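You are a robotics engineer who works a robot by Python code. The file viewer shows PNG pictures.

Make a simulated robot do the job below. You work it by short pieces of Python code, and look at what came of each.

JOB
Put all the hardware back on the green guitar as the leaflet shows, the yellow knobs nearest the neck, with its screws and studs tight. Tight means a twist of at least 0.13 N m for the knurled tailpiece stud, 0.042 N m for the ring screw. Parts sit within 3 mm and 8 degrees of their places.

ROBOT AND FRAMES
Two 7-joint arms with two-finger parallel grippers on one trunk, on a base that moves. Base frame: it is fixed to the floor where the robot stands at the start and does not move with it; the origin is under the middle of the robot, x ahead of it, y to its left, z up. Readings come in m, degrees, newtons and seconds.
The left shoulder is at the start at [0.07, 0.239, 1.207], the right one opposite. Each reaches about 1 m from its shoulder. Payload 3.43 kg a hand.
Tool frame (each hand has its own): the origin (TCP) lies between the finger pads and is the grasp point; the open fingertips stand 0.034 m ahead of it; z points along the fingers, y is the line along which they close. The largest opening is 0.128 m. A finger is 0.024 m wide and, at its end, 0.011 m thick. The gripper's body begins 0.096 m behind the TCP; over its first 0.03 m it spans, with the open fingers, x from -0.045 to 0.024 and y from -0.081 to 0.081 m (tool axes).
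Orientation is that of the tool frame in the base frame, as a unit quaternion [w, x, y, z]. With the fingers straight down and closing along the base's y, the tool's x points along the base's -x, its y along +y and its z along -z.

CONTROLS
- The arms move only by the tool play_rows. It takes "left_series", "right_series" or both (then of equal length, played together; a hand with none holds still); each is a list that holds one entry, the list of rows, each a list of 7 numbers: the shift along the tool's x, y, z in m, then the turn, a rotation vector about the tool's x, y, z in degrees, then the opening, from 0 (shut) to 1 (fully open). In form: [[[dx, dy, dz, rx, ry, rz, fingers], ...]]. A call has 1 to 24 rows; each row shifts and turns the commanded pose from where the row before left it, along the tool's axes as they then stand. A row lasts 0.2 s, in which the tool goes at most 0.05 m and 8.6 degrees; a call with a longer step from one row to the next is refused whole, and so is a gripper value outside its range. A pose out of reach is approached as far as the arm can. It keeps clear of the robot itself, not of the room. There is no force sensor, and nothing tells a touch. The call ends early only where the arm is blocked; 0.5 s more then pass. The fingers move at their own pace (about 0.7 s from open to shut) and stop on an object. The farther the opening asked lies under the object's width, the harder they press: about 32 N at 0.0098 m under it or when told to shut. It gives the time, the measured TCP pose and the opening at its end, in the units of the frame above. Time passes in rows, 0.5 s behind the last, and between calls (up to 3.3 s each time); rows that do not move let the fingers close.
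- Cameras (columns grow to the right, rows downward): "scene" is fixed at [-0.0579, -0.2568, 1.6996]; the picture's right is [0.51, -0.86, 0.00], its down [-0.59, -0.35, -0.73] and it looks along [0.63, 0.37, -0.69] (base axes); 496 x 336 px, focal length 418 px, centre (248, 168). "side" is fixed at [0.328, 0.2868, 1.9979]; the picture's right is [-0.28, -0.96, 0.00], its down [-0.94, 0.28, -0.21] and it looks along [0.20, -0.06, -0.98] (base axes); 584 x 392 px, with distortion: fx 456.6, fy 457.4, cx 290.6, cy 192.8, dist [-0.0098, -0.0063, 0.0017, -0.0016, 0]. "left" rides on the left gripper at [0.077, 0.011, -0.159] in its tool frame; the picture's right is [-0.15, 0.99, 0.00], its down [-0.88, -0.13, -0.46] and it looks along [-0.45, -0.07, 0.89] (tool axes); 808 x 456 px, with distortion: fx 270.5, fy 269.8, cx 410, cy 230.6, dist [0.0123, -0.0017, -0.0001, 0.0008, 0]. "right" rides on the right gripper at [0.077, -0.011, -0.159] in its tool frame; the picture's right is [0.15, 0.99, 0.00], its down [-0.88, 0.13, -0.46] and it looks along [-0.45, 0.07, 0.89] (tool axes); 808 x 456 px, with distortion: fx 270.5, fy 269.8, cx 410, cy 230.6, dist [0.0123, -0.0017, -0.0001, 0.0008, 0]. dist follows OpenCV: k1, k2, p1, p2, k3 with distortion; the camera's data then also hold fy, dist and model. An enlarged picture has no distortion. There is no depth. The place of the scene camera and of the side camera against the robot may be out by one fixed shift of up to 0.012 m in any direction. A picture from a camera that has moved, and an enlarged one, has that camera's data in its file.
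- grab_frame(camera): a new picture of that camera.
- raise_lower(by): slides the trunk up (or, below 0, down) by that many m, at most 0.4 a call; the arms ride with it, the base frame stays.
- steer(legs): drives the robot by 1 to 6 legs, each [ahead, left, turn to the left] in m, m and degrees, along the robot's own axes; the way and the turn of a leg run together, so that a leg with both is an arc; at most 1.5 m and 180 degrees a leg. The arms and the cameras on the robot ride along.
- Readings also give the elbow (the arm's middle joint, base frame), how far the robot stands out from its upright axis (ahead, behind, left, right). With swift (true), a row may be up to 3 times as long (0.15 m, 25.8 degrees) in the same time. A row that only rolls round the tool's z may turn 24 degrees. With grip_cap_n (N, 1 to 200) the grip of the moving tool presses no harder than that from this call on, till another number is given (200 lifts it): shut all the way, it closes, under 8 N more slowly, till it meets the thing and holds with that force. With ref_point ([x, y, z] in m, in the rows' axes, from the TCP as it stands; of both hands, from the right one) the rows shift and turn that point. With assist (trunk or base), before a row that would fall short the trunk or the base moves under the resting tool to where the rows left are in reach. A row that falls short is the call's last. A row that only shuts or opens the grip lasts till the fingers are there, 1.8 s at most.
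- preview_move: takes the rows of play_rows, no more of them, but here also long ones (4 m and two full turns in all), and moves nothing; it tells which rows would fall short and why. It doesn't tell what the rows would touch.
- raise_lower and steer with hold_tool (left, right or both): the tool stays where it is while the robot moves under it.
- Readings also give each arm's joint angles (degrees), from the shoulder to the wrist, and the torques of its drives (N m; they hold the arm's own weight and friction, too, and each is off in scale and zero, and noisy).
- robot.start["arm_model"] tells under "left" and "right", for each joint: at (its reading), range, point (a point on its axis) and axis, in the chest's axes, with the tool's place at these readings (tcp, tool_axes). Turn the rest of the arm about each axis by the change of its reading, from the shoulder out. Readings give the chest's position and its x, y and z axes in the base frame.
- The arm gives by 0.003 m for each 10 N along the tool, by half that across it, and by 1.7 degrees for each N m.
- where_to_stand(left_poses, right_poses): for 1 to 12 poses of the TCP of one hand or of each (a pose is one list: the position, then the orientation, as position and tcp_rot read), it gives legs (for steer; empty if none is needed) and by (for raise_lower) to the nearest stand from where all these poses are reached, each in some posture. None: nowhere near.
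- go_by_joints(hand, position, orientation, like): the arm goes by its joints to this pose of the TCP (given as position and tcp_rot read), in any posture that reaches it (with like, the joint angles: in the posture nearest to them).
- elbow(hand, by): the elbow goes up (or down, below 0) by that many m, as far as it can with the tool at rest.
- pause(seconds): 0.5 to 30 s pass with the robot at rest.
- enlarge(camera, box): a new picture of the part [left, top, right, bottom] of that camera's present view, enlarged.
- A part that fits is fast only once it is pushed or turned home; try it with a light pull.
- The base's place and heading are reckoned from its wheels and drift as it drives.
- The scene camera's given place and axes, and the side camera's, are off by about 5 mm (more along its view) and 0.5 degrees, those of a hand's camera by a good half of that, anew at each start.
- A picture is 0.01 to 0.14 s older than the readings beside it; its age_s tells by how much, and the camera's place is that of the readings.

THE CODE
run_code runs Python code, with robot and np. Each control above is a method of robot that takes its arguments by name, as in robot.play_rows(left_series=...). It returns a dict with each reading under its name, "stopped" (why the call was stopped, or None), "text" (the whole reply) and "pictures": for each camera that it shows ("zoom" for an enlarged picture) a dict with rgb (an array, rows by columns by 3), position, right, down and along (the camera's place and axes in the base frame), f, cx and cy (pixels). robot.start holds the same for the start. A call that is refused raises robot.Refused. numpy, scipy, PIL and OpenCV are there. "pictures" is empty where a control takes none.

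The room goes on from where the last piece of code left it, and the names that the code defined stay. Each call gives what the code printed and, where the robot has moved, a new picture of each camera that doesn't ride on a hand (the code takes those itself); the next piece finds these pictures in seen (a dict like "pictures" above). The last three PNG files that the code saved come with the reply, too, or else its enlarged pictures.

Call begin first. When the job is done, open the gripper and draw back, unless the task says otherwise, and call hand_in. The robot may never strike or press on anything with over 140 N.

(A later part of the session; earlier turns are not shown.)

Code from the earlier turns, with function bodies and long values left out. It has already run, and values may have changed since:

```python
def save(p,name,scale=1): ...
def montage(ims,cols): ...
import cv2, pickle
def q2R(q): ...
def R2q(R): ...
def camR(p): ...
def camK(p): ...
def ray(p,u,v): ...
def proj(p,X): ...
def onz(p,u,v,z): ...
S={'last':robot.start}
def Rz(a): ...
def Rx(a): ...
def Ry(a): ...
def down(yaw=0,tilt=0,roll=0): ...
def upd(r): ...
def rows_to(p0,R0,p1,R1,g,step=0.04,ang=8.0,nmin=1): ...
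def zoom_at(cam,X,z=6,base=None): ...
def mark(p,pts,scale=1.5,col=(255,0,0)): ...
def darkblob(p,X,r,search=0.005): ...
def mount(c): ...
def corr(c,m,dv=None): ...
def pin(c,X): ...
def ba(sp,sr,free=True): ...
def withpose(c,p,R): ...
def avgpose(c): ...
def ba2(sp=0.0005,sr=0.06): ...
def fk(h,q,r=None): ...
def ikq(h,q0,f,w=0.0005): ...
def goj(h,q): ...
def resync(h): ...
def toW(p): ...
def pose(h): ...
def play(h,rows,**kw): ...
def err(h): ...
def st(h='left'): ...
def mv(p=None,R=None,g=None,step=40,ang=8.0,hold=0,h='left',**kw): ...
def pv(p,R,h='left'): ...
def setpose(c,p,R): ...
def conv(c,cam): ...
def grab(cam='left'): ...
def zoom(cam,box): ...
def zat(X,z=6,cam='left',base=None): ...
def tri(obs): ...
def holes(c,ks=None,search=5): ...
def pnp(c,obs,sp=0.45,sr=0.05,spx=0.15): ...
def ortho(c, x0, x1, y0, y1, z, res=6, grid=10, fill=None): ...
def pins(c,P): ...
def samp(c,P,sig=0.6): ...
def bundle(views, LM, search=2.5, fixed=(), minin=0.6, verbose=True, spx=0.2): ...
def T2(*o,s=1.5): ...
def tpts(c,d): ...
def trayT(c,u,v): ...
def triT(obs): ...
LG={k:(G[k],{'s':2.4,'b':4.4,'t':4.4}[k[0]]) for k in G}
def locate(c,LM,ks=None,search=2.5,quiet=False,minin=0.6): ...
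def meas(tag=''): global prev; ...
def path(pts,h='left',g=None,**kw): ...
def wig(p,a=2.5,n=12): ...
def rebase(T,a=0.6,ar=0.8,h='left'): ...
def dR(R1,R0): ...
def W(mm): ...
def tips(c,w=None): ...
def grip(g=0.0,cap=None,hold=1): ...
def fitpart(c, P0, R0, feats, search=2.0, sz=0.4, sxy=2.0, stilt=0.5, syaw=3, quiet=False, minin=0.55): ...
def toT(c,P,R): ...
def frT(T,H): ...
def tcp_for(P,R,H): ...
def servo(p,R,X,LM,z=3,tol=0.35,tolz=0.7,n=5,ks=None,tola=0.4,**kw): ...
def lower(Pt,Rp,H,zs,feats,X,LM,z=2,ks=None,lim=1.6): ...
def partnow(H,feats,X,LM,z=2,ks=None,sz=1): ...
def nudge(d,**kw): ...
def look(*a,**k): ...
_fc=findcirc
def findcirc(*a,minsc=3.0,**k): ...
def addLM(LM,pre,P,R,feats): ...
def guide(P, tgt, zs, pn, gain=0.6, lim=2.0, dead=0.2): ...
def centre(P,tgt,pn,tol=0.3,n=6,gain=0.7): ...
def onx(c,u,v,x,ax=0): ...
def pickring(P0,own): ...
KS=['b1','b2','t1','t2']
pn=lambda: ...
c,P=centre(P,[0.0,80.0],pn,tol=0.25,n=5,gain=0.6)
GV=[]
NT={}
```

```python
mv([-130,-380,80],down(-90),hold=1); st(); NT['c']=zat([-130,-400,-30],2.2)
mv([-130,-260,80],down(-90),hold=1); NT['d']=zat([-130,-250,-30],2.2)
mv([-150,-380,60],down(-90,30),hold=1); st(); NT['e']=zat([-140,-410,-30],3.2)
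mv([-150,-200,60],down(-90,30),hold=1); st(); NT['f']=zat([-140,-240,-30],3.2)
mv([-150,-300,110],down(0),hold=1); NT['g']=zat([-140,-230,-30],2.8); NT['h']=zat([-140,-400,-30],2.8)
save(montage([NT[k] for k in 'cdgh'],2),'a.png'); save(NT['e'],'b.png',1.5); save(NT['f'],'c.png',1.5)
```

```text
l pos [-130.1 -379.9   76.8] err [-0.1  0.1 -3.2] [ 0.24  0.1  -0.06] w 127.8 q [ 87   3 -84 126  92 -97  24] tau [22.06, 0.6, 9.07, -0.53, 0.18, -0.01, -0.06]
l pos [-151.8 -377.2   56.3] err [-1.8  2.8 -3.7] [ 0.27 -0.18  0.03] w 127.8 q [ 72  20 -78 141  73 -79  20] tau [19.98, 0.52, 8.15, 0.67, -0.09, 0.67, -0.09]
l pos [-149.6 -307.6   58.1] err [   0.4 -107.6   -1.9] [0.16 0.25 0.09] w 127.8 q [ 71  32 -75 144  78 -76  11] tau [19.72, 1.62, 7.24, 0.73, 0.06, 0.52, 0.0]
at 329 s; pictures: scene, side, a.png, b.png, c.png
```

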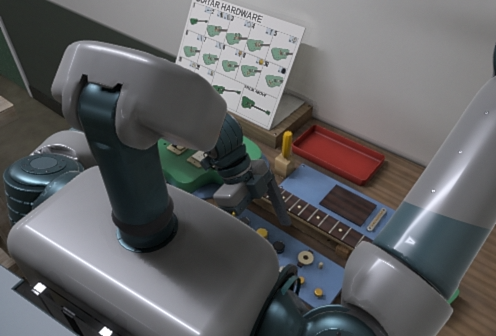

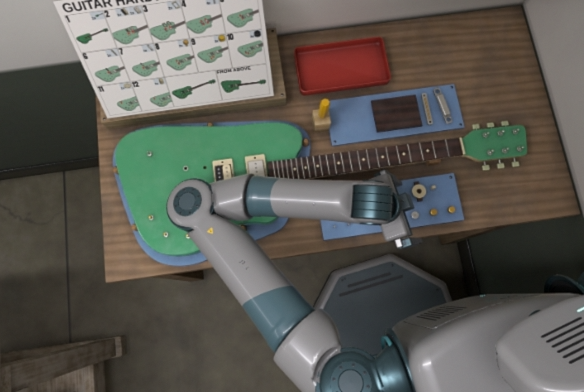

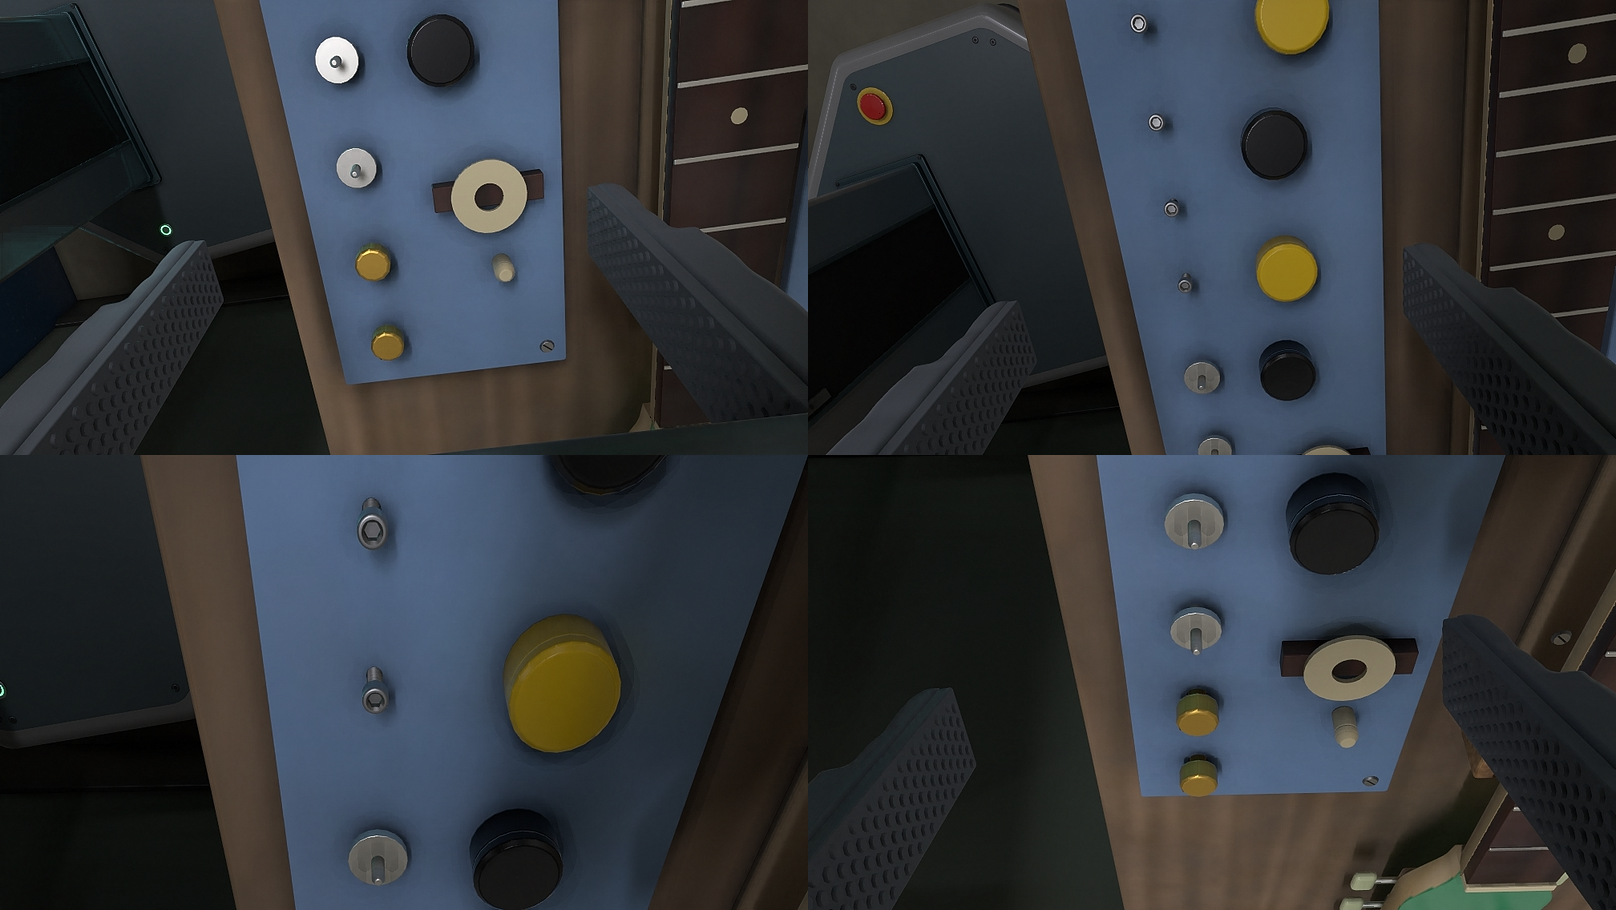

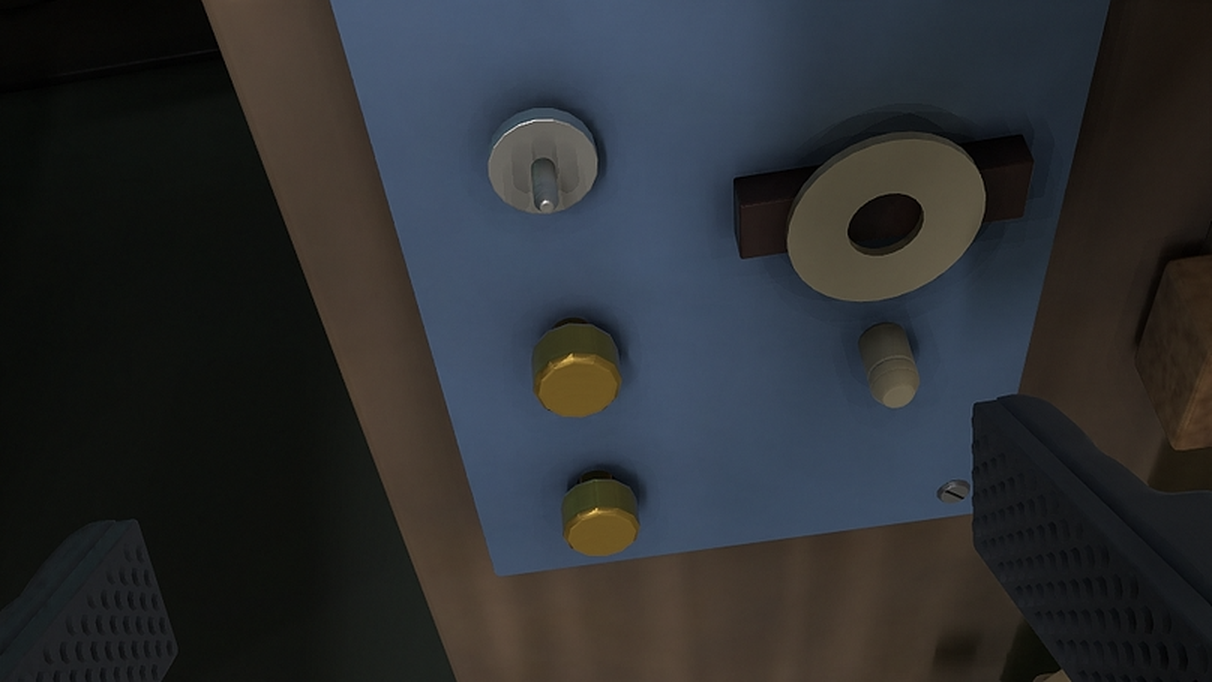

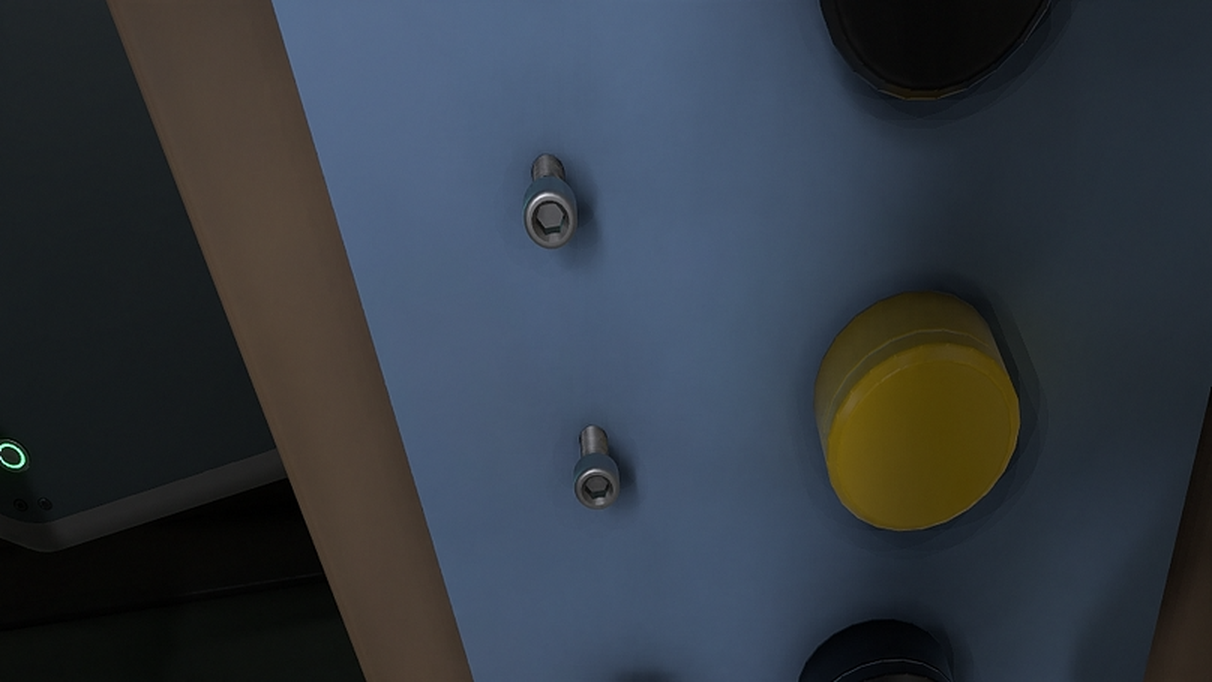

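```python
print(S['last']['text'][:500]); st()
_play=play
def play(h,rows,check=True,**kw):
    for i in range(0,len(rows),24):
        r=_play(h,rows[i:i+24],**kw); e=err(h)
        if 'short' in r['text'] or (check and (np.linalg.norm(e[0])>12 or np.linalg.norm(e[1])>4)):
            print('SHORT',e,r['text'][:300]); resync(h); raise RuntimeError('short')
    return r
resync('left')
print(pv([-120,-340,110],down(-80)))
```

```text
t: 329.3
left_position: [0.4231, -0.0026, 0.9783]
left_tcp_rot: [0.154, 0.689, 0.683, -0.185]
left_gripper_width: 0.1278
left_joint angles: [73.1, 28.8, -75.6, 144.4, 77.6, -79.1, 22.3]
left_joint torques: [19.71, 1.75, 7.62, 0.4, 0.01, 0.65, -0.07]
left_elbow: [0.5237, 0.4189, 1.1007]
left hand out of reach, approached as far as the arm can: row 2 (row 2: joint 4 at its end (1 is at the shoulder); short by 0.009 m and 8.0 degrees)
right_position: [0.6398, 0.0187, 1.6003]
right_tcp_rot: [0.09, 0
l pos [-147.5 -317.    62.6] err [  2.5 -17.  -47.4] [-21.87 -21.06 -80.46] w 127.8 q [ 73  29 -76 144  78 -79  22] tau [19.71, 1.75, 7.62, 0.4, 0.01, 0.65, -0.07]
every row is in reach
at 329 s; pictures: scene, side
```

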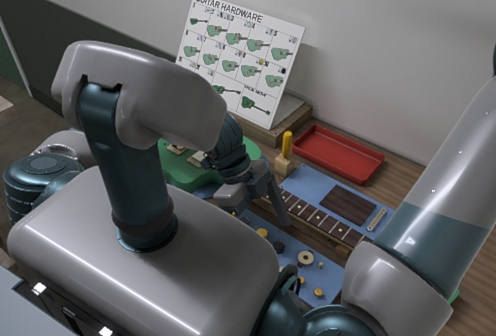

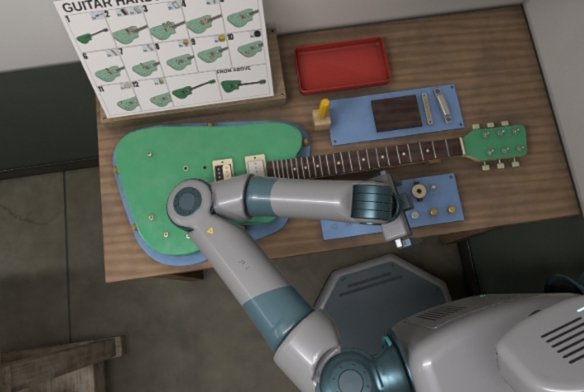

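```python
try: mv([-120,-340,110],down(-80),hold=1)
except RuntimeError as e: print(e)
st()
r=upd(robot.raise_lower(by=0.08)); resync('left'); resync('right'); st(); print(r['left_elbow'])
mv([-140,-270,90],down(0),hold=1); st(); NT['i']=zat([-140,-240,-30],2.6)
a,b,c_,d,e,f=[NT[k] for k in 'abcdef']
s15=lambda u,v:((u+.5)/1.5-.5,(v+.5)/1.5-.5)
def T3(*o): return tri([(c,*(s15(u,v) if sc else (u,v))) for c,u,v,sc in o])
init={'w1':(T3((a,877,250,1),(d,331,24,0)),3.5),'w2':(T3((a,719,273,1),(d,348,123,0)),3.5),'w3':(T3((a,564,296,1),(d,363,209,0),(f,550,220,1)),3.5),'w4':(T3((a,412,319,1),(d,377,286,0),(f,597,487,1)),3.5),
'p1':(T3((a,204,346,1),(b,945,244,1),(c_,337,61,0)),9),'p2':(T3((b,744,273,1),(c_,356,168,0),(e,543,166,1)),9),
'u1':(T3((b,545,307,1),(c_,373,266,0),(e,577,388,1)),8),'u2':(T3((b,349,335,1),(c_,387,346,0),(e,601,534,1)),8),
'y1':(T3((a,867,499,1),(d,485,17,0)),13),'n1':(T3((a,676,482,1),(d,467,147,0)),13),'y2':(T3((a,456,512,1),(d,479,273,0),(f,923,441,1)),13),'n2':(T3((c_,440,53,0),(d,480,377,0),(b,944,434,1)),13),
'wa':(T3((b,680,523,1),(c_,489,197,0),(e,886,224,1)),6.3),'tip':(T3((b,537,567,1),(c_,507,274,0),(e,896,398,1)),2.5),
'p1top':(T3((a,188,354,1),(b,958,249,1),(c_,335,63,0)),1),'p2top':(T3((b,748,280,1),(c_,355,173,0),(e,546,207,1)),1),'corner':(T3((b,342,672,1),(c_,566,359,0)),0),'corner2':(T3((b,207,217,1),(c_,347,384,0),(e,496,575,1)),0)}
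for k,v in init.items(): print(k,v[0])
save(NT['i'],'a.png',0.5)
```

```text
l pos [-121.5 -341.2  108.6] err [-1.5 -1.2 -1.4] [ 0.25 -0.04 -0.08] w 127.8 q [ 90   9 -80 128  96 -98  32] tau [21.84, 0.9, 8.83, -0.68, 0.0, 0.12, -0.02]
l pos [-118.1 -342.4  187.9] err [0. 0. 0.] [0. 0. 0.] w 127.8 q [ 90   9 -80 128  96 -98  32] tau [22.37, 0.02, 8.92, -0.84, 0.19, -0.03, 0.0]
[0.5785, 0.272, 1.2903]
l pos [-143.3 -268.    90.8] err [-3.3  2.   0.8] [-0.12  0.11  0.03] w 127.8 q [ 81  20 -89 138  82 -95 110] tau [20.69, -0.02, 7.67, 1.18, 0.03, -0.02, -0.01]
w1 (array([-146.92, -167.71,  -24.82]), [0.3, 0.3])
w2 (array([-147.01, -202.89,  -24.44]), [0.25, 0.25])
w3 (array([-146.86, -237.93,  -24.84]), [0.17, 0.14, 0.28])
w4 (array([-146.69, -273.2 ,  -24.97]), [0.18, 0.19, 0.24])
p1 (array([-147.16, -322.7 ,  -26.04]), [0.31, 0.32, 0.3])
p2 (array([-147.  , -367.36,  -27.34]), [0.27, 0.64, 0.41])
u1 (array([-146.88, -412.68,  -21.52]), [0.35, 0.55, 0.34])
u2 (array([-147.02, -457.35,  -21.32]), [0.27, 0.36, 0.18])
y1 (array([ -90.12, -173.24,  -20.79]), [1.0, 1.0])
n1 (array([-100.77, -218.25,  -21.76]), [0.48, 0.48])
y2 (array([-100.16, -272.66,  -22.85]), [0.4, 0.34, 0.5])
n2 (array([-105.16, -324.86,  -20.38]), [0.78, 0.57, 0.46])
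wa (array([ -89.78, -388.71,  -26.35]), [0.26, 0.61, 0.4])
tip (array([ -85.64, -425.29,  -19.68]), [0.15, 0.21, 0.35])
p1top (array([-147.18, -322.63,  -16.22]), [0.45, 0.32, 0.34])
p2top (array([-146.91, -367.32,  -17.29]), [0.21, 0.22, 0.12])
corner (array([ -55.52, -487.09,  -34.98]), [0.05, 0.05])
corner2 (array([-174.69, -487.25,  -36.51]), [0.2, 0.37, 0.19])
at 335 s; pictures: scene, side, a.png
```

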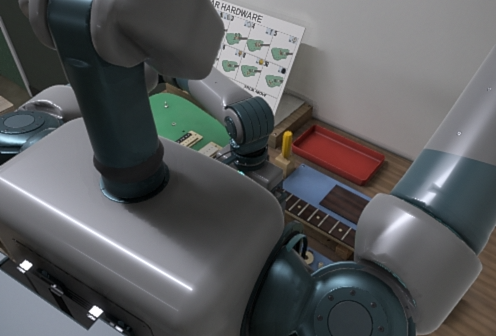

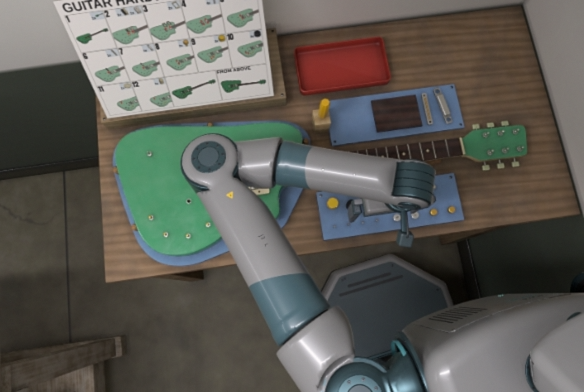

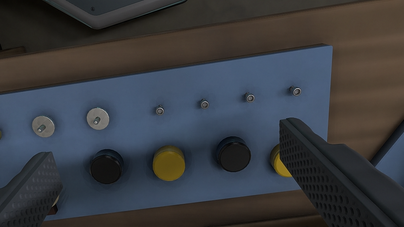

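```python
LN={k:(init[k][0][0],r) for k,r in dict(w1=3.5,w2=3.5,w3=3.5,w4=3.5,p1=9,p2=9,u1=7.5,u2=7.5,y1=12.5,n1=12.5,y2=12.5,n2=12.5,wa=6.3).items()}
LN['wao']=(init['wa'][0][0],17)
mv([-147,-230,30],down(-90),hold=1); st()
NT['j']=zat([-147,-220,-25],6); NT['j2']=zat([-130,-215,-25],2.2)
mv([-147,-235,30],down(0),hold=1); st()
NT['k']=zat([-147,-220,-25],6); NT['k2']=zat([-130,-235,-25],2.2)
NV=[NT[k] for k in ['a','b','c','d','e','f','g','h','i','j2','k2']]
bundle(NV,LN,2.0,minin=0.5)
save(montage([NT['j'],NT['k']],2),'a.png',1)
```

```text
l pos [-149.  -229.1   30.5] err [-2.   0.9  0.5] [-0.07 -0.09 -0.22] w 127.8 q [  80   27 -102  140   72  -86   16] tau [20.09, 1.52, 7.37, 2.39, 0.02, -0.01, -0.1]
l pos [-150.  -233.5   30.4] err [-3.   1.5  0.4] [0.11 0.01 0.15] w 127.8 q [ 72  27 -92 140  72 -96 104] tau [19.39, 1.64, 7.06, 2.67, 0.04, 0.16, -0.07]
w1 [-147.16 -167.45  -23.81] r 2.57 n 4 res [0.2 0.2 0.1 0.1]
w2 [-147.07 -202.56  -23.97] r 2.62 n 5 res [0.2 0.2 0.2 0.3 0.2]
w3 [-146.93 -237.52  -23.18] r 2.76 n 7 res [0.2 0.4 0.2 0.1 0.5 0.5 1.3]
w4 [-146.93 -272.65  -23.44] r 2.66 n 8 res [0.5 0.1 0.7 0.1 0.5 0.9 0.4 0.8]
p1 [-146.92 -322.59  -27.03] r 8.86 n 8 res [0.3 0.  0.  0.2 0.4 0.1 0.1 0.5]
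p2 [-146.92 -367.65  -27.  ] r 8.91 n 6 res [0.1 0.2 0.1 0.1 0.1 0.2]
u1 [-146.84 -412.5   -21.3 ] r 7.89 n 4 res [0.9 0.9 0.2 0.4]
u2 [-146.83 -458.14  -21.88] r 8.1 n 4 res [0.5 0.1 0.3 0.1]
y1 [ -90.04 -172.34  -21.27] r 13.4 n 4 res [0.2 1.5 0.1 0.1]
n1 [-101.1  -217.71  -21.6 ] r 13.47 n 5 res [0.  0.2 0.1 0.1 0. ]
y2 [-100.68 -272.11  -21.29] r 13.49 n 8 res [0.3 0.2 0.2 0.4 0.1 0.1 0.5 0.3]
n2 [-104.77 -324.92  -21.66] r 13.36 n 7 res [0.1 0.1 0.1 0.2 0.2 0.3 0.4]
wa [ -89.83 -388.83  -25.84] r 6.54 n 5 res [0.1 0.1 0.1 0.1 0.1]
wao [ -89.82 -388.86  -25.89] r 17.08 n 4 res [0.1 0.1 0.1 0.1]
dv [[0.15, 0.19, -0.39, 0.03, -0.02, 0.08], [-0.09, -0.29, -0.45, -0.02, 0.0, 0.01], [0.53, 0.11, 0.2, -0.0, -0.02, -0.0], [-0.19, 0.25, 0.58, 0.02, 0.01, 0.09], [-0.06, -0.48, 0.25, -0.03, -0.01, 0.03], [-0.46, -0.5, -0.8, -0.02, -0.01, -0.12], [-0.18, -0.52, -0.26, -0.02, 0.01, -0.08], [-0.28, -0.35, -0.01, 0.02, 0.01, -0.06], [0.97, 0.2, 0.39, -0.01, -0.02, 0.05], [-0.46, 0.93, 0.03, 0.01, 0.01, 0.02], [0.38, 0.74, 0.32, 0.02, 0.02, -0.06]]
at 341 s; pictures: scene, side, a.png
```

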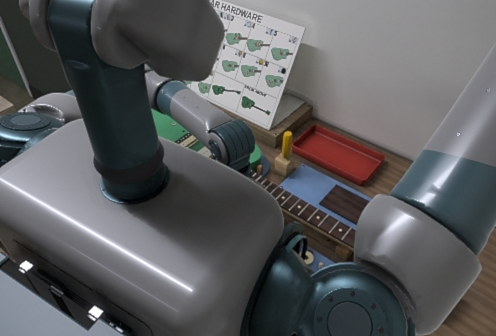

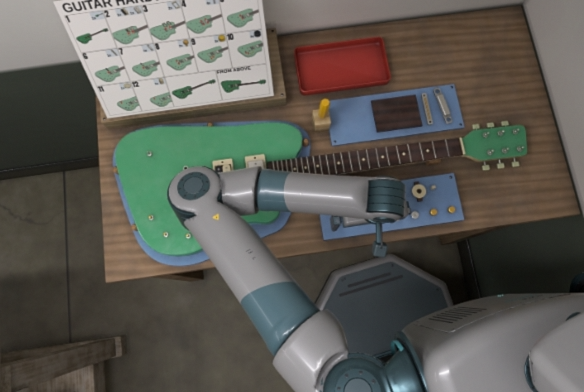

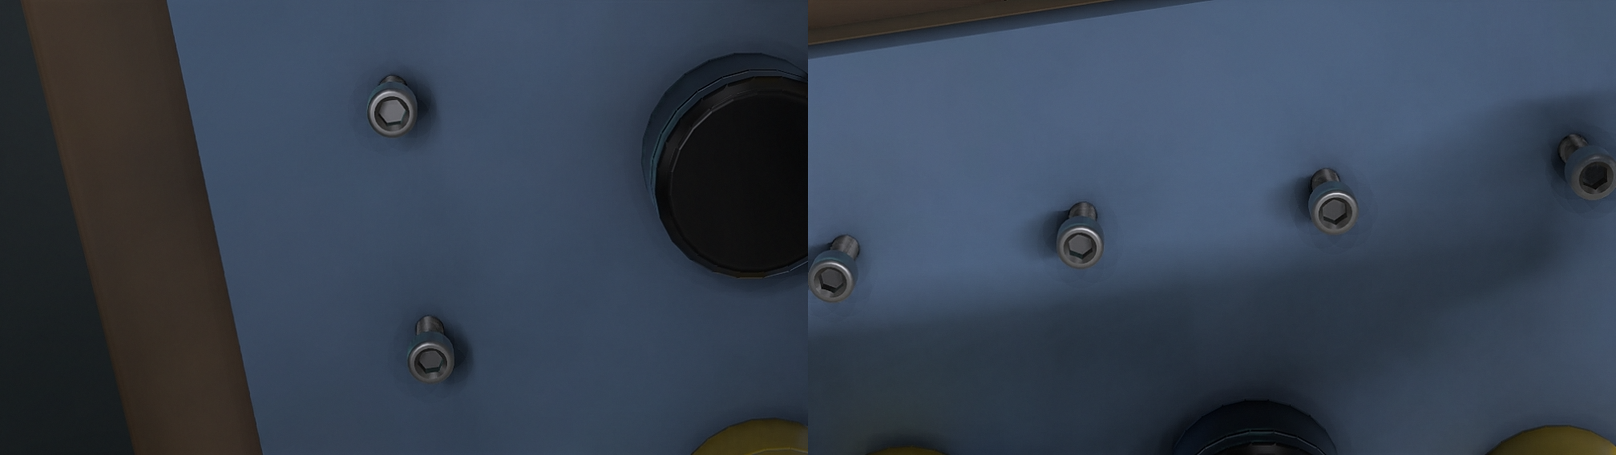

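```python
for k in('j','k'): setpose(NT[k],*NT[k+'2']['T'])
def crop(c,X,half=10,out=400):
    uv=pins(c,X); s=c['f']/np.dot(np.array(X)-c['position'],c['along']); k=out/(2*half*s)
    M=np.array([[k,0,out/2-k*uv[0]],[0,k,out/2-k*uv[1]]])
    d=dict(c); d.update(rgb=cv2.warpAffine(c['rgb'],M,(out,out),flags=cv2.INTER_CUBIC),f=c['f']*k,cx=k*c['cx']+M[0,2],cy=k*c['cy']+M[1,2])
    for kk in list(d):
        if kk.startswith('_f'): d.pop(kk)
    return d
def circ(X,r,n=40,R=np.eye(3)):
    t=np.linspace(0,2*np.pi,n,endpoint=False); return np.array(X)+np.c_[r*np.cos(t),r*np.sin(t),0*t]@R.T
def dots(c,P,col=(255,0,0),im=None,gain=1.0):
    im=np.clip(c['rgb']*gain,0,255).astype(np.uint8) if im is None else im
    for u,v in pins(c,np.array(P).reshape(-1,3)):
        if abs(u)<1e4 and abs(v)<1e4: cv2.circle(im,(int(round(u)),int(round(v))),1,col,-1)
    return im
X=np.array([-146.95,-237.55,-24.0])
ims=[]
for k in('j','k','f','g'):
    d=crop(NT[k],X+[0,0,-4],9); ims.append(dots(d,np.r_[circ(X-[0,0,.4],3.5),circ(X-[0,0,4],3.5),circ([X[0],X[1],-35.7],2.0,20)],gain=1.6))
ims2=[ortho(NT[k],X[0]-5,X[0]+5,X[1]-5,X[1]+5,-24,40,1) for k in('j','k','f','a')]
save(montage(ims+ims2,4),'a.png')
```

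```text
at 341 s; pictures: a.png
```

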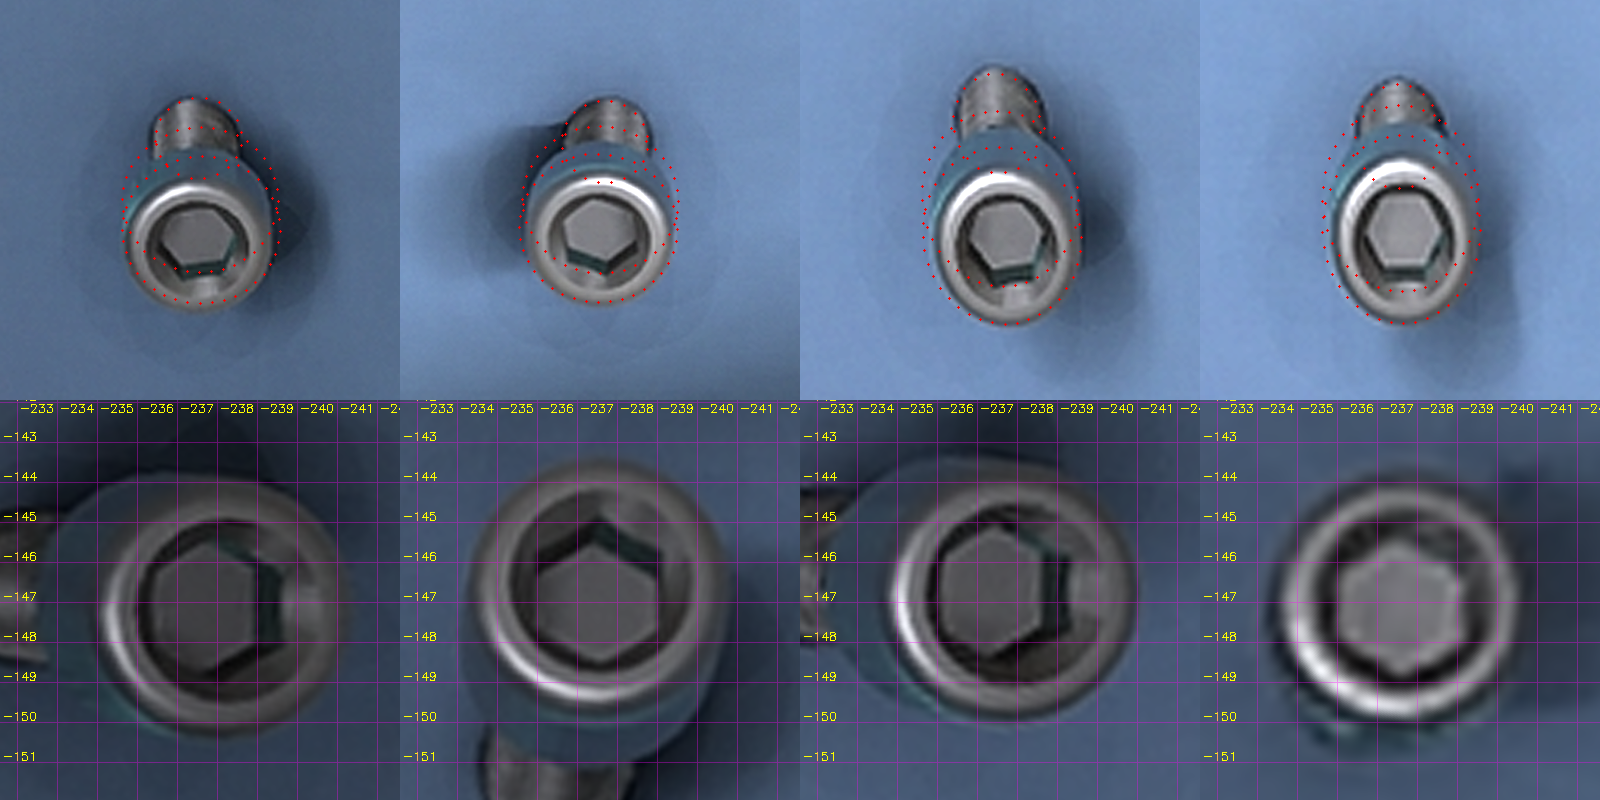

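```python
def findcirc(c,X,r,search=2.0,minsc=3.0,far=None,near=None,**k):
    if far or near:
        d=np.array(X)[:2]-c['position'][:2]; a=np.degrees(np.arctan2(d[1],d[0]))+(180 if near else 0); w=far or near; k.update(arc=(a-w,a+w))
    d=_fc(c,X,r,search,**k)
    return d if d and d['sc']>minsc else None
for i in range(4): LN['w%d'%(i+1)]=(np.array([-146.95,-167.5-35*i,-24.3]),3.3,dict(far=100,fixr=True,rtol=0,minsc=2.5))
bundle(NV+[NT['j'],NT['k']],LN,0.7,minin=0.55)
print(pv([-141,-167.5,6],down(0)),pv([-141,-167.5,60],down(0)))
save(np.zeros((8,8,3),np.uint8),'a.png')
```

```text
w1 [-146.55 -167.07  -26.56] r 3.3 n 2 res [0. 0.]
w2 [-146.49 -202.61  -27.97] r 3.3 n 2 res [0.5 0.4]
w3 [-147.34 -237.47  -23.97] r 3.3 n 3 res [0.2 0.1 3.1]
w4 [-147.24 -272.15  -22.7 ] r 3.3 n 3 res [0.2 0.1 0. ]
p1 [-146.99 -322.89  -27.35] r 8.89 n 8 res [0.1 0.1 0.1 0.2 0.2 0.1 0.2 0.1]
p2 [-146.97 -367.98  -27.31] r 8.91 n 6 res [0.1 0.3 0.1 0.1 0.1 0.3]
u1 [-146.94 -412.89  -21.85] r 8.04 n 4 res [0.2 0.9 0.2 0.2]
u2 [-146.85 -457.97  -21.58] r 7.94 n 3 res [0.2 0.2 0.1]
y1 [ -89.92 -172.42  -21.8 ] r 13.43 n 3 res [0. 0. 0.]
n1 [-100.94 -217.88  -22.2 ] r 13.45 n 5 res [0.1 0.7 0.2 0.2 0. ]
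y2 [-100.66 -272.41  -21.75] r 13.42 n 7 res [0.1 0.1 0.2 0.1 0.2 0.1 0.1]
n2 [-104.78 -325.17  -21.94] r 13.45 n 7 res [0.1 0.1 0.1 0.1 0.1 0.2 0.3]
wa [ -89.83 -389.12  -26.02] r 6.51 n 5 res [0.1 0.2 0.2 0.1 0. ]
wao [ -89.81 -389.15  -26.07] r 17.03 n 4 res [0.1 0.2 0.  0. ]
dv [[0.18, 0.06, -0.47, 0.01, -0.01, 0.04], [-0.08, -0.6, -0.35, -0.02, 0.02, 0.1], [0.48, -0.17, -0.01, 0.01, -0.03, -0.02], [-0.06, -0.03, -0.16, -0.03, 0.01, 0.01], [-0.11, -0.48, 0.41, -0.02, 0.0, -0.02], [-0.82, 0.28, 0.72, -0.0, -0.01, -0.02], [-0.3, -0.63, -0.14, 0.01, 0.01, -0.01], [-0.36, -0.43, -0.07, 0.01, -0.01, -0.06], [0.77, -0.01, 0.55, -0.0, -0.02, 0.04], [-0.37, 0.87, -0.34, 0.02, 0.01, 0.0], [0.32, 0.55, 0.07, 0.01, 0.01, -0.03], [-0.0, 0.0, -0.0, -0.0, 0.0, 0.0], [0.36, 0.88, -0.03, 0.01, -0.0, 0.0]]
every row is in reach every row is in reach
at 341 s; pictures: scene, side, a.png
```

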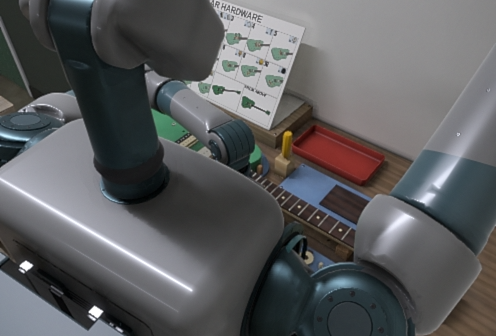

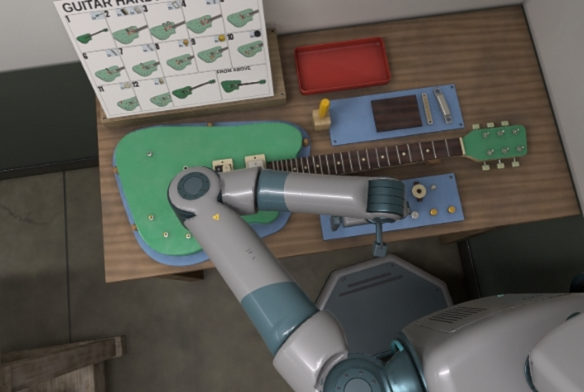

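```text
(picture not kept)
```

```python
SK=dict(sign=1,fixr=True,rtol=0,minsc=2.0)
for i in range(4): LN['w%d'%(i+1)]=(np.array([-146.95,-167.7-35*i,-24.2]),2.35,SK)
bundle(NV+[NT['j'],NT['k']],LN,0.7,minin=0.45,fixed=[k for k in LN if k[0]!='w' or k[1]=='a'])
ims=[]
for k in('j','k','f','a'):
  for w in('w2','w3'):
    X=LN[w][0]; d=crop(NT[k],X,6,300); ims.append(dots(d,np.r_[circ(X,2.35,24),circ(X-[0,0,.4],3.3,24)],gain=1.6))
save(montage(ims,4),'a.png')
```

```text
w1 [-147.13 -167.41  -23.7 ] r 2.35 n 6 res [0.1 0.1 0.1 0.1 0.1 0.1]
w2 [-147.11 -202.61  -23.42] r 2.35 n 6 res [0.1 0.3 0.1 0.1 0.1 0.2]
w3 [-147.13 -237.68  -23.41] r 2.35 n 8 res [0.1 0.1 0.  0.  0.1 0.  0.1 0.1]
w4 [-147.07 -272.79  -23.4 ] r 2.35 n 8 res [0.1 0.3 0.2 0.  0.2 0.  0.1 0.2]
dv [[0.2, 0.09, -0.44, 0.0, 0.0, 0.03], [-0.14, -0.59, -0.59, -0.01, -0.02, 0.07], [0.49, -0.17, 0.0, 0.01, -0.03, -0.01], [-0.15, 0.23, 0.49, 0.0, -0.0, 0.05], [-0.14, -0.46, 0.4, -0.04, -0.01, 0.01], [-0.6, -0.31, -0.21, -0.01, 0.01, -0.02], [-0.32, -0.56, -0.0, 0.01, 0.01, -0.01], [-0.36, -0.38, -0.03, 0.01, -0.0, -0.06], [0.82, -0.05, 0.33, -0.01, -0.02, 0.06], [-0.34, 0.84, -0.39, 0.01, 0.01, 0.01], [0.29, 0.56, 0.08, 0.0, 0.0, -0.03], [-0.0, -0.0, 0.0, -0.0, -0.0, 0.0], [0.11, 0.54, 0.01, -0.0, -0.0, 0.0]]
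at 341 s; pictures: a.png
```

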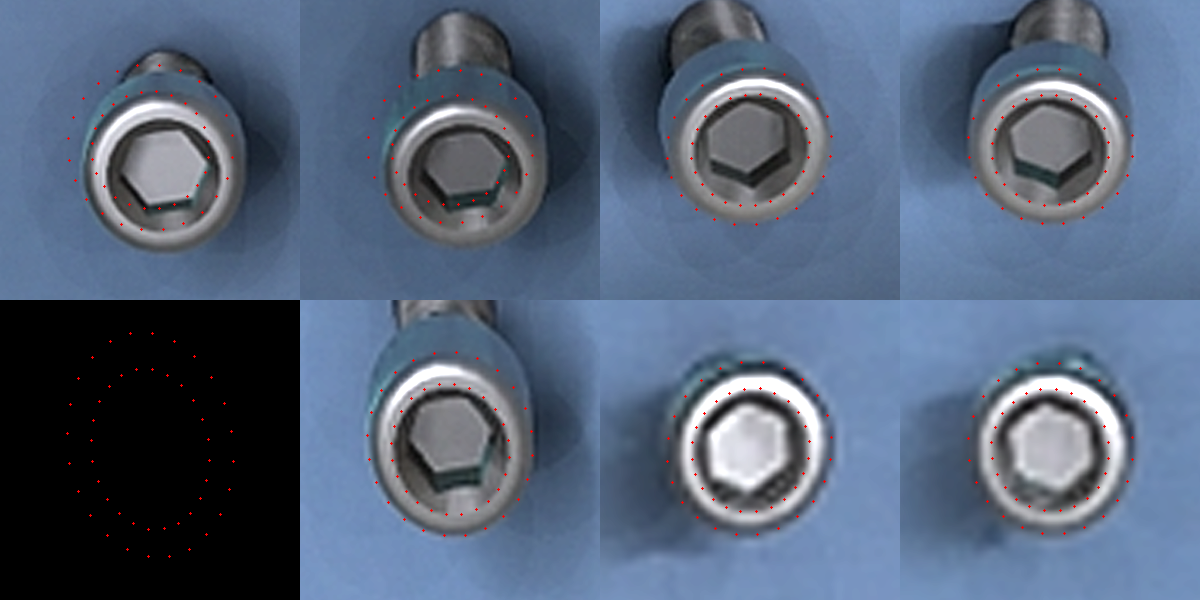

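```python
for i,y in enumerate((-167.5,-202.6,-237.65,-272.75)): LN['w%d'%(i+1)]=(np.array([-147.1,y,-23.8]),2.25,SK)
def toscrew(k):
    X=LN[k][0]
    mv([X[0]+6,X[1],50],down(0),g=W(22),hold=1)
    c=servo([X[0]+6,X[1],18],down(0),X+[10,0,0],LN,2.5,tol=0.6,n=3,step=15); print(c['nm']); assert k in c['nm']
    c=servo([X[0]+6,X[1],6.2],down(0),X+[10,0,0],LN,2.5,tol=0.45,tolz=0.5,n=6,step=6); print(c['nm']); st(); assert k in c['nm']
    return c,X
c,X=toscrew('w1')
z6=zat(X,6); setpose(z6,*c['T']); save(dots(z6,circ(X,3.3),gain=1.3),'a.png'); save(c,'b.png',0.7)
```

```text
servo 6 [-2.16  1.89 -0.58] [-0.18 -0.01 -0.14]
servo 5 [-0.31 -0.11 -0.12] [-0.2   0.12 -0.12]
['w1', 'w3', 'w4', 'y1', 'y2']
servo 6 [-0.53 -0.26 -0.93] [-0.17  0.1  -0.11]
servo 6 [ 0.22  0.07 -0.61] [ 0.11 -0.13 -0.14]
servo 6 [-1.02  0.12  0.6 ] [ 0.15 -0.2  -0.12]
servo 6 [-1.05  0.22  0.61] [ 0.12 -0.12 -0.12]
servo 6 [ 0.62  0.09 -0.16] [ 0.14 -0.12 -0.12]
servo 6 [ 0.05 -0.54 -0.02] [ 0.12 -0.13 -0.12]
['w1', 'w2', 'w3', 'w4', 'y1', 'y2']
l pos [-141.6 -169.2    7.1] err [-0.5 -1.7  0.9] [ 0.24 -0.1  -0.19] w 22.3 q [ 70  38 -94 140  67 -92  93] tau [18.23, 2.25, 7.25, 2.96, 0.08, -0.02, 0.0]
at 350 s; pictures: scene, side, a.png, b.png
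```

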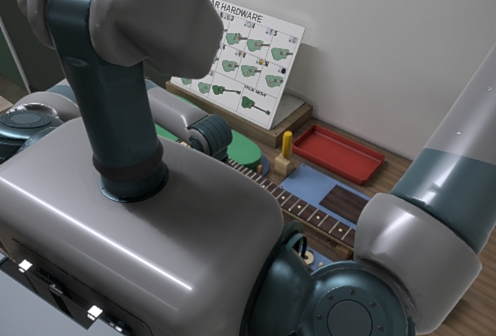

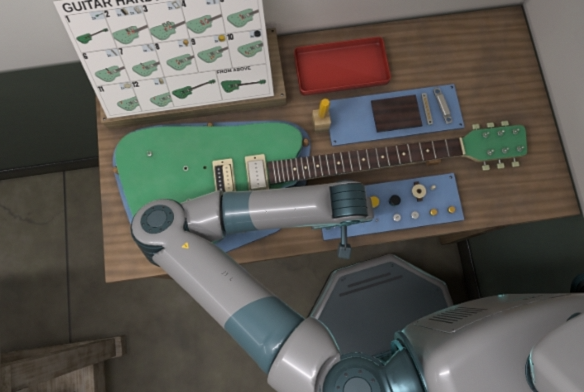

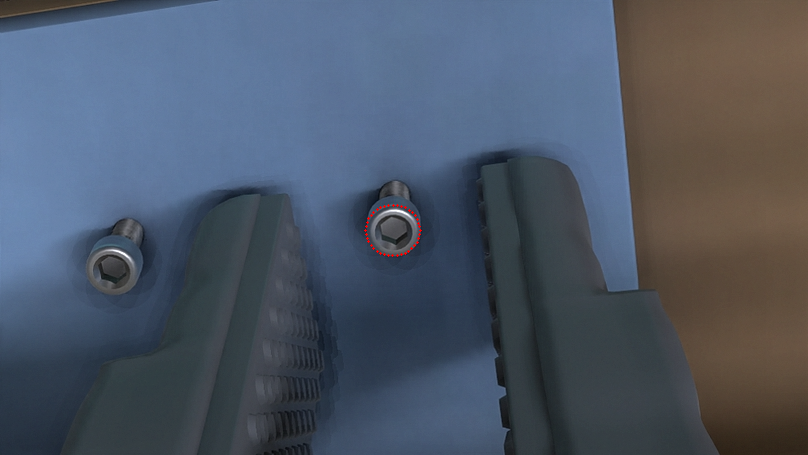

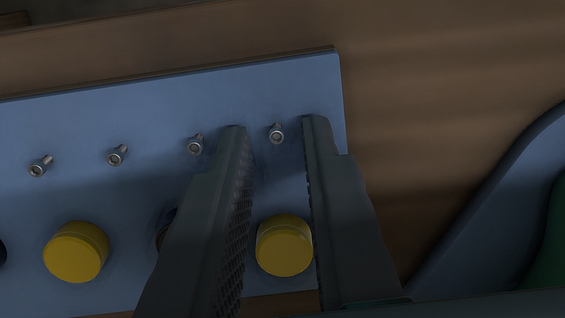

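```python
Hs=toT(c,X,np.eye(3)); print(Hs[0])
grip(0,15); LN.pop('w1')
z1=zat(X,6)
nudge([0,0,12],step=3); nudge([0,0,25],step=10); st()
z2=zat(X+[0,0,30],6)
def scr_overlay(c,h,L=17.5,tip=None):
    p,R=c['T']; top=p+R@h; tipw=p+R@(h+[0,0,L] if tip is None else tip)
    d=crop(c,(top+tipw)/2,10,500); return dots(d,np.r_[circ(top,2.25,24,R),circ(top+R[:,2]*.4,3.3,24,R),circ(tipw,1.9,16,R)],gain=1.8)
save(montage([scr_overlay(z1,Hs[0]),scr_overlay(z2,Hs[0])],2),'a.png'); save(z2,'b.png')
```

```text
[ 6.1147  0.4684 29.9663]
w 5.4
l pos [-139.3 -168.7   44.6] err [ 1.8 -1.2  1.4] [-0.12  0.11 -0.19] w 5.4 q [ 74  38 -91 142  74 -94  95] tau [19.53, 1.9, 7.51, 1.78, 0.19, -0.03, -0.03]
at 353 s; pictures: scene, side, a.png, b.png
```

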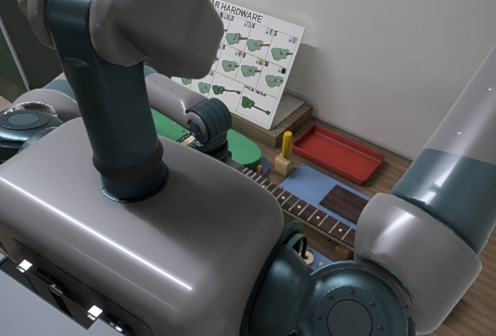

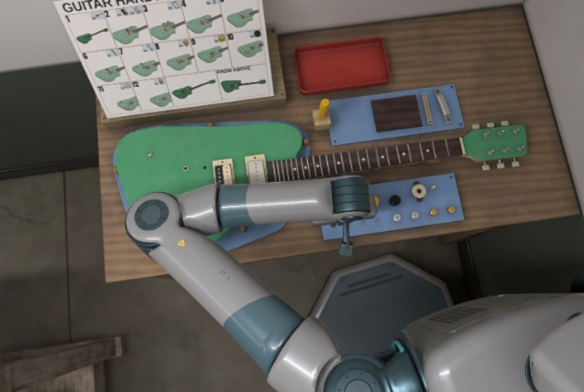

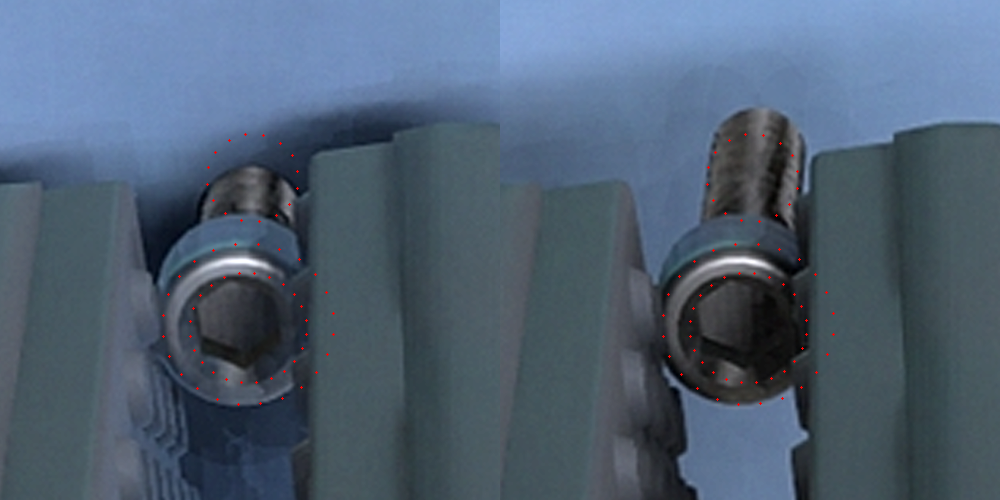

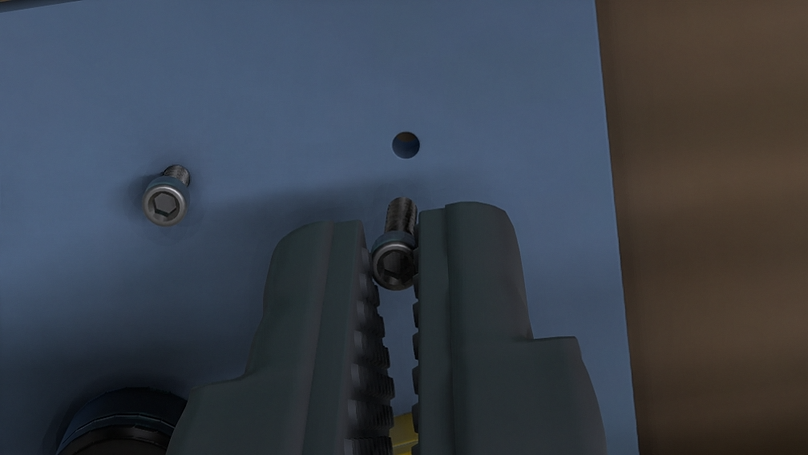

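```python
STN=toW([0.62,0.27,1.45]); print(STN)
mv([-100,-100,150],down(0))
print(pv([-20,0,330],down(0,40)),pv(STN,down(0,80)))
mv([-20,0,330],down(0,40)); mv(STN,down(0,80),hold=2); st()
def sidez(off,z=6):
    p,R=pose('left'); return zat(p+R@np.array(off,float),z,'side')
sA=sidez([6,0,38])
R90=down(0,80)@Rz(90); print(pv(STN,R90),pv(STN,down(0,80)@Rz(-90)))
save(sA,'a.png',2)
```

```text
[  8.0185 -18.8542 534.3   ]
every row is in reach left hand would fall short: row 1, 2 (row 1: joint 4 at its end (1 is at the shoulder); short by 0.081 m and 16.0 degrees; another posture of the arm reaches the last pose; with assist the robot looks for a place from which the rows are in reach)
l pos [  5.3 -19.  535.6] err [-2.7 -0.2  1.3] [ 0.01 -0.15 -0.09] w 5.4 q [105  64 -58 143  55 -84  69] tau [13.39, -3.56, 6.57, -4.37, -0.99, 0.53, -0.01]
every row is in reach every row is in reach
at 359 s; pictures: scene, side, a.png
```

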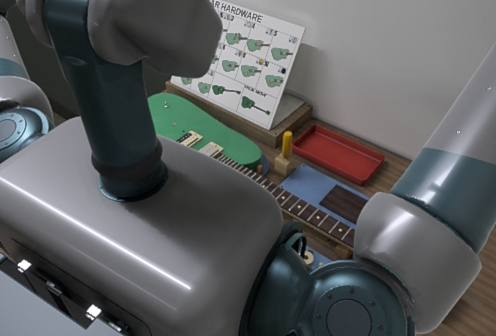

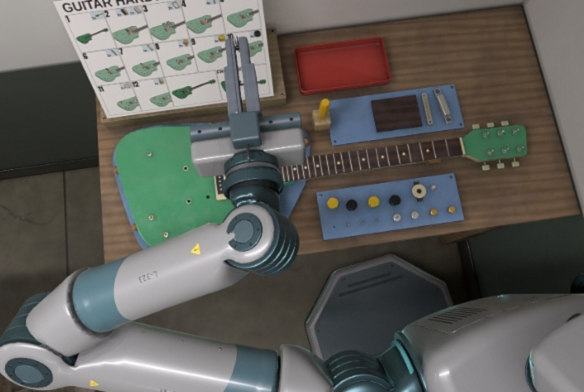

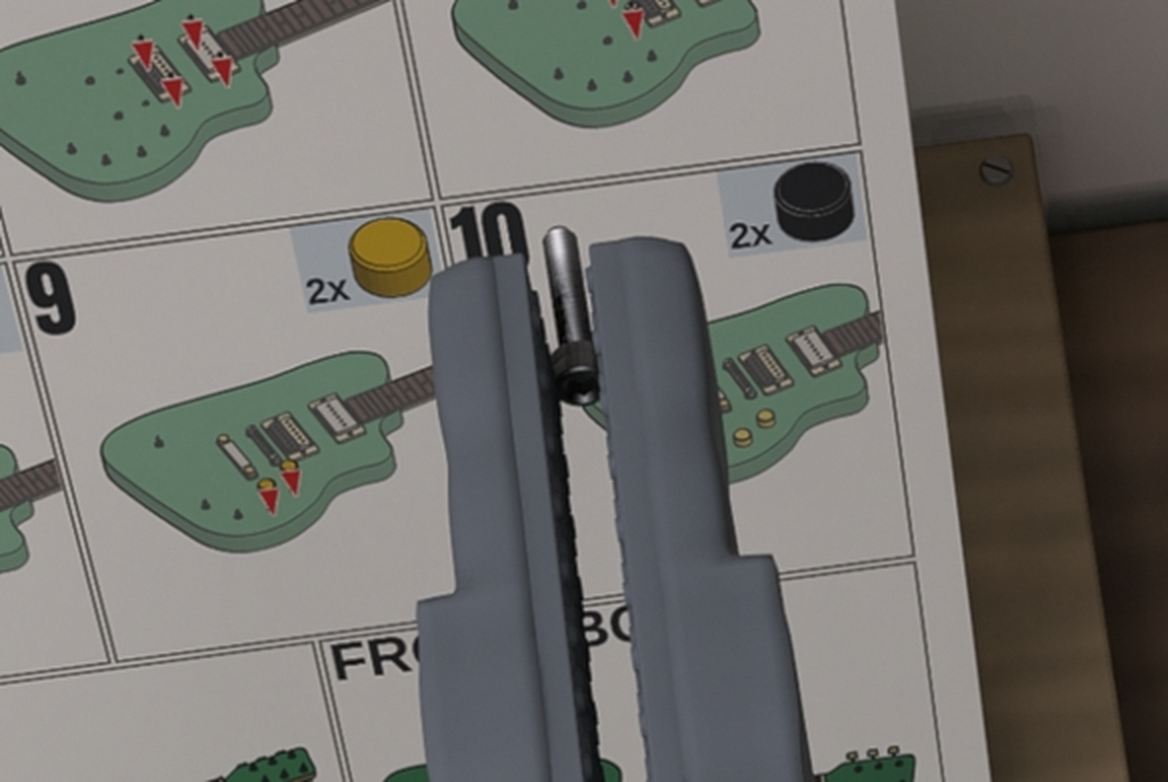

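```python
print(S['last']['stands out'],S['last']['left_elbow'])
TA=pose('left'); lA=zat(TA[0]+TA[1]@[6,0,38],6)
mv(STN,down(0,80)@Rz(-90),hold=2); st(); TB=pose('left'); sB=sidez([6,0,38])
def sideov(s,T,h,L,uvh=None,tipr=1.3):
    p,R=T; top=p+R@h; s=dict(s)
    if uvh is not None:
        d=np.array(uvh)-pins(s,top); s['cx']+=d[0]; s['cy']+=d[1]
    d=crop(s,top+R[:,2]*8,18,600)
    P=np.r_[circ(top,2.25,16,R),circ(top+R[:,2]*3.5,3.3,16,R),circ(top+R[:,2]*L,tipr,12,R),[top+R@[sx*1.95,sy*1.95,z] for z in np.arange(4,L,1.) for sx,sy in((1,0),(-1,0),(0,1),(0,-1))]]
    return dots(d,P,gain=1.3)
save(np.hstack([sideov(sA,TA,np.array([6.2,0.1,30]),21.5,(288.8,192.8)),crop(sB,TB[0]+TB[1]@[6,0,38],25,600)['rgb']]),'a.png')
```

```text
[0.617, 0.299, 0.69, 0.415] [0.3502, 0.6114, 1.3616]
l pos [  6.5 -17.8 535.6] err [-1.5  1.1  1.3] [ 0.15 -0.38 -0.18] w 5.4 q [ 95  60 -45 143  54 -90 155] tau [15.14, -1.19, 5.88, -4.27, -0.87, 0.46, 0.03]
at 362 s; pictures: scene, side, a.png
```

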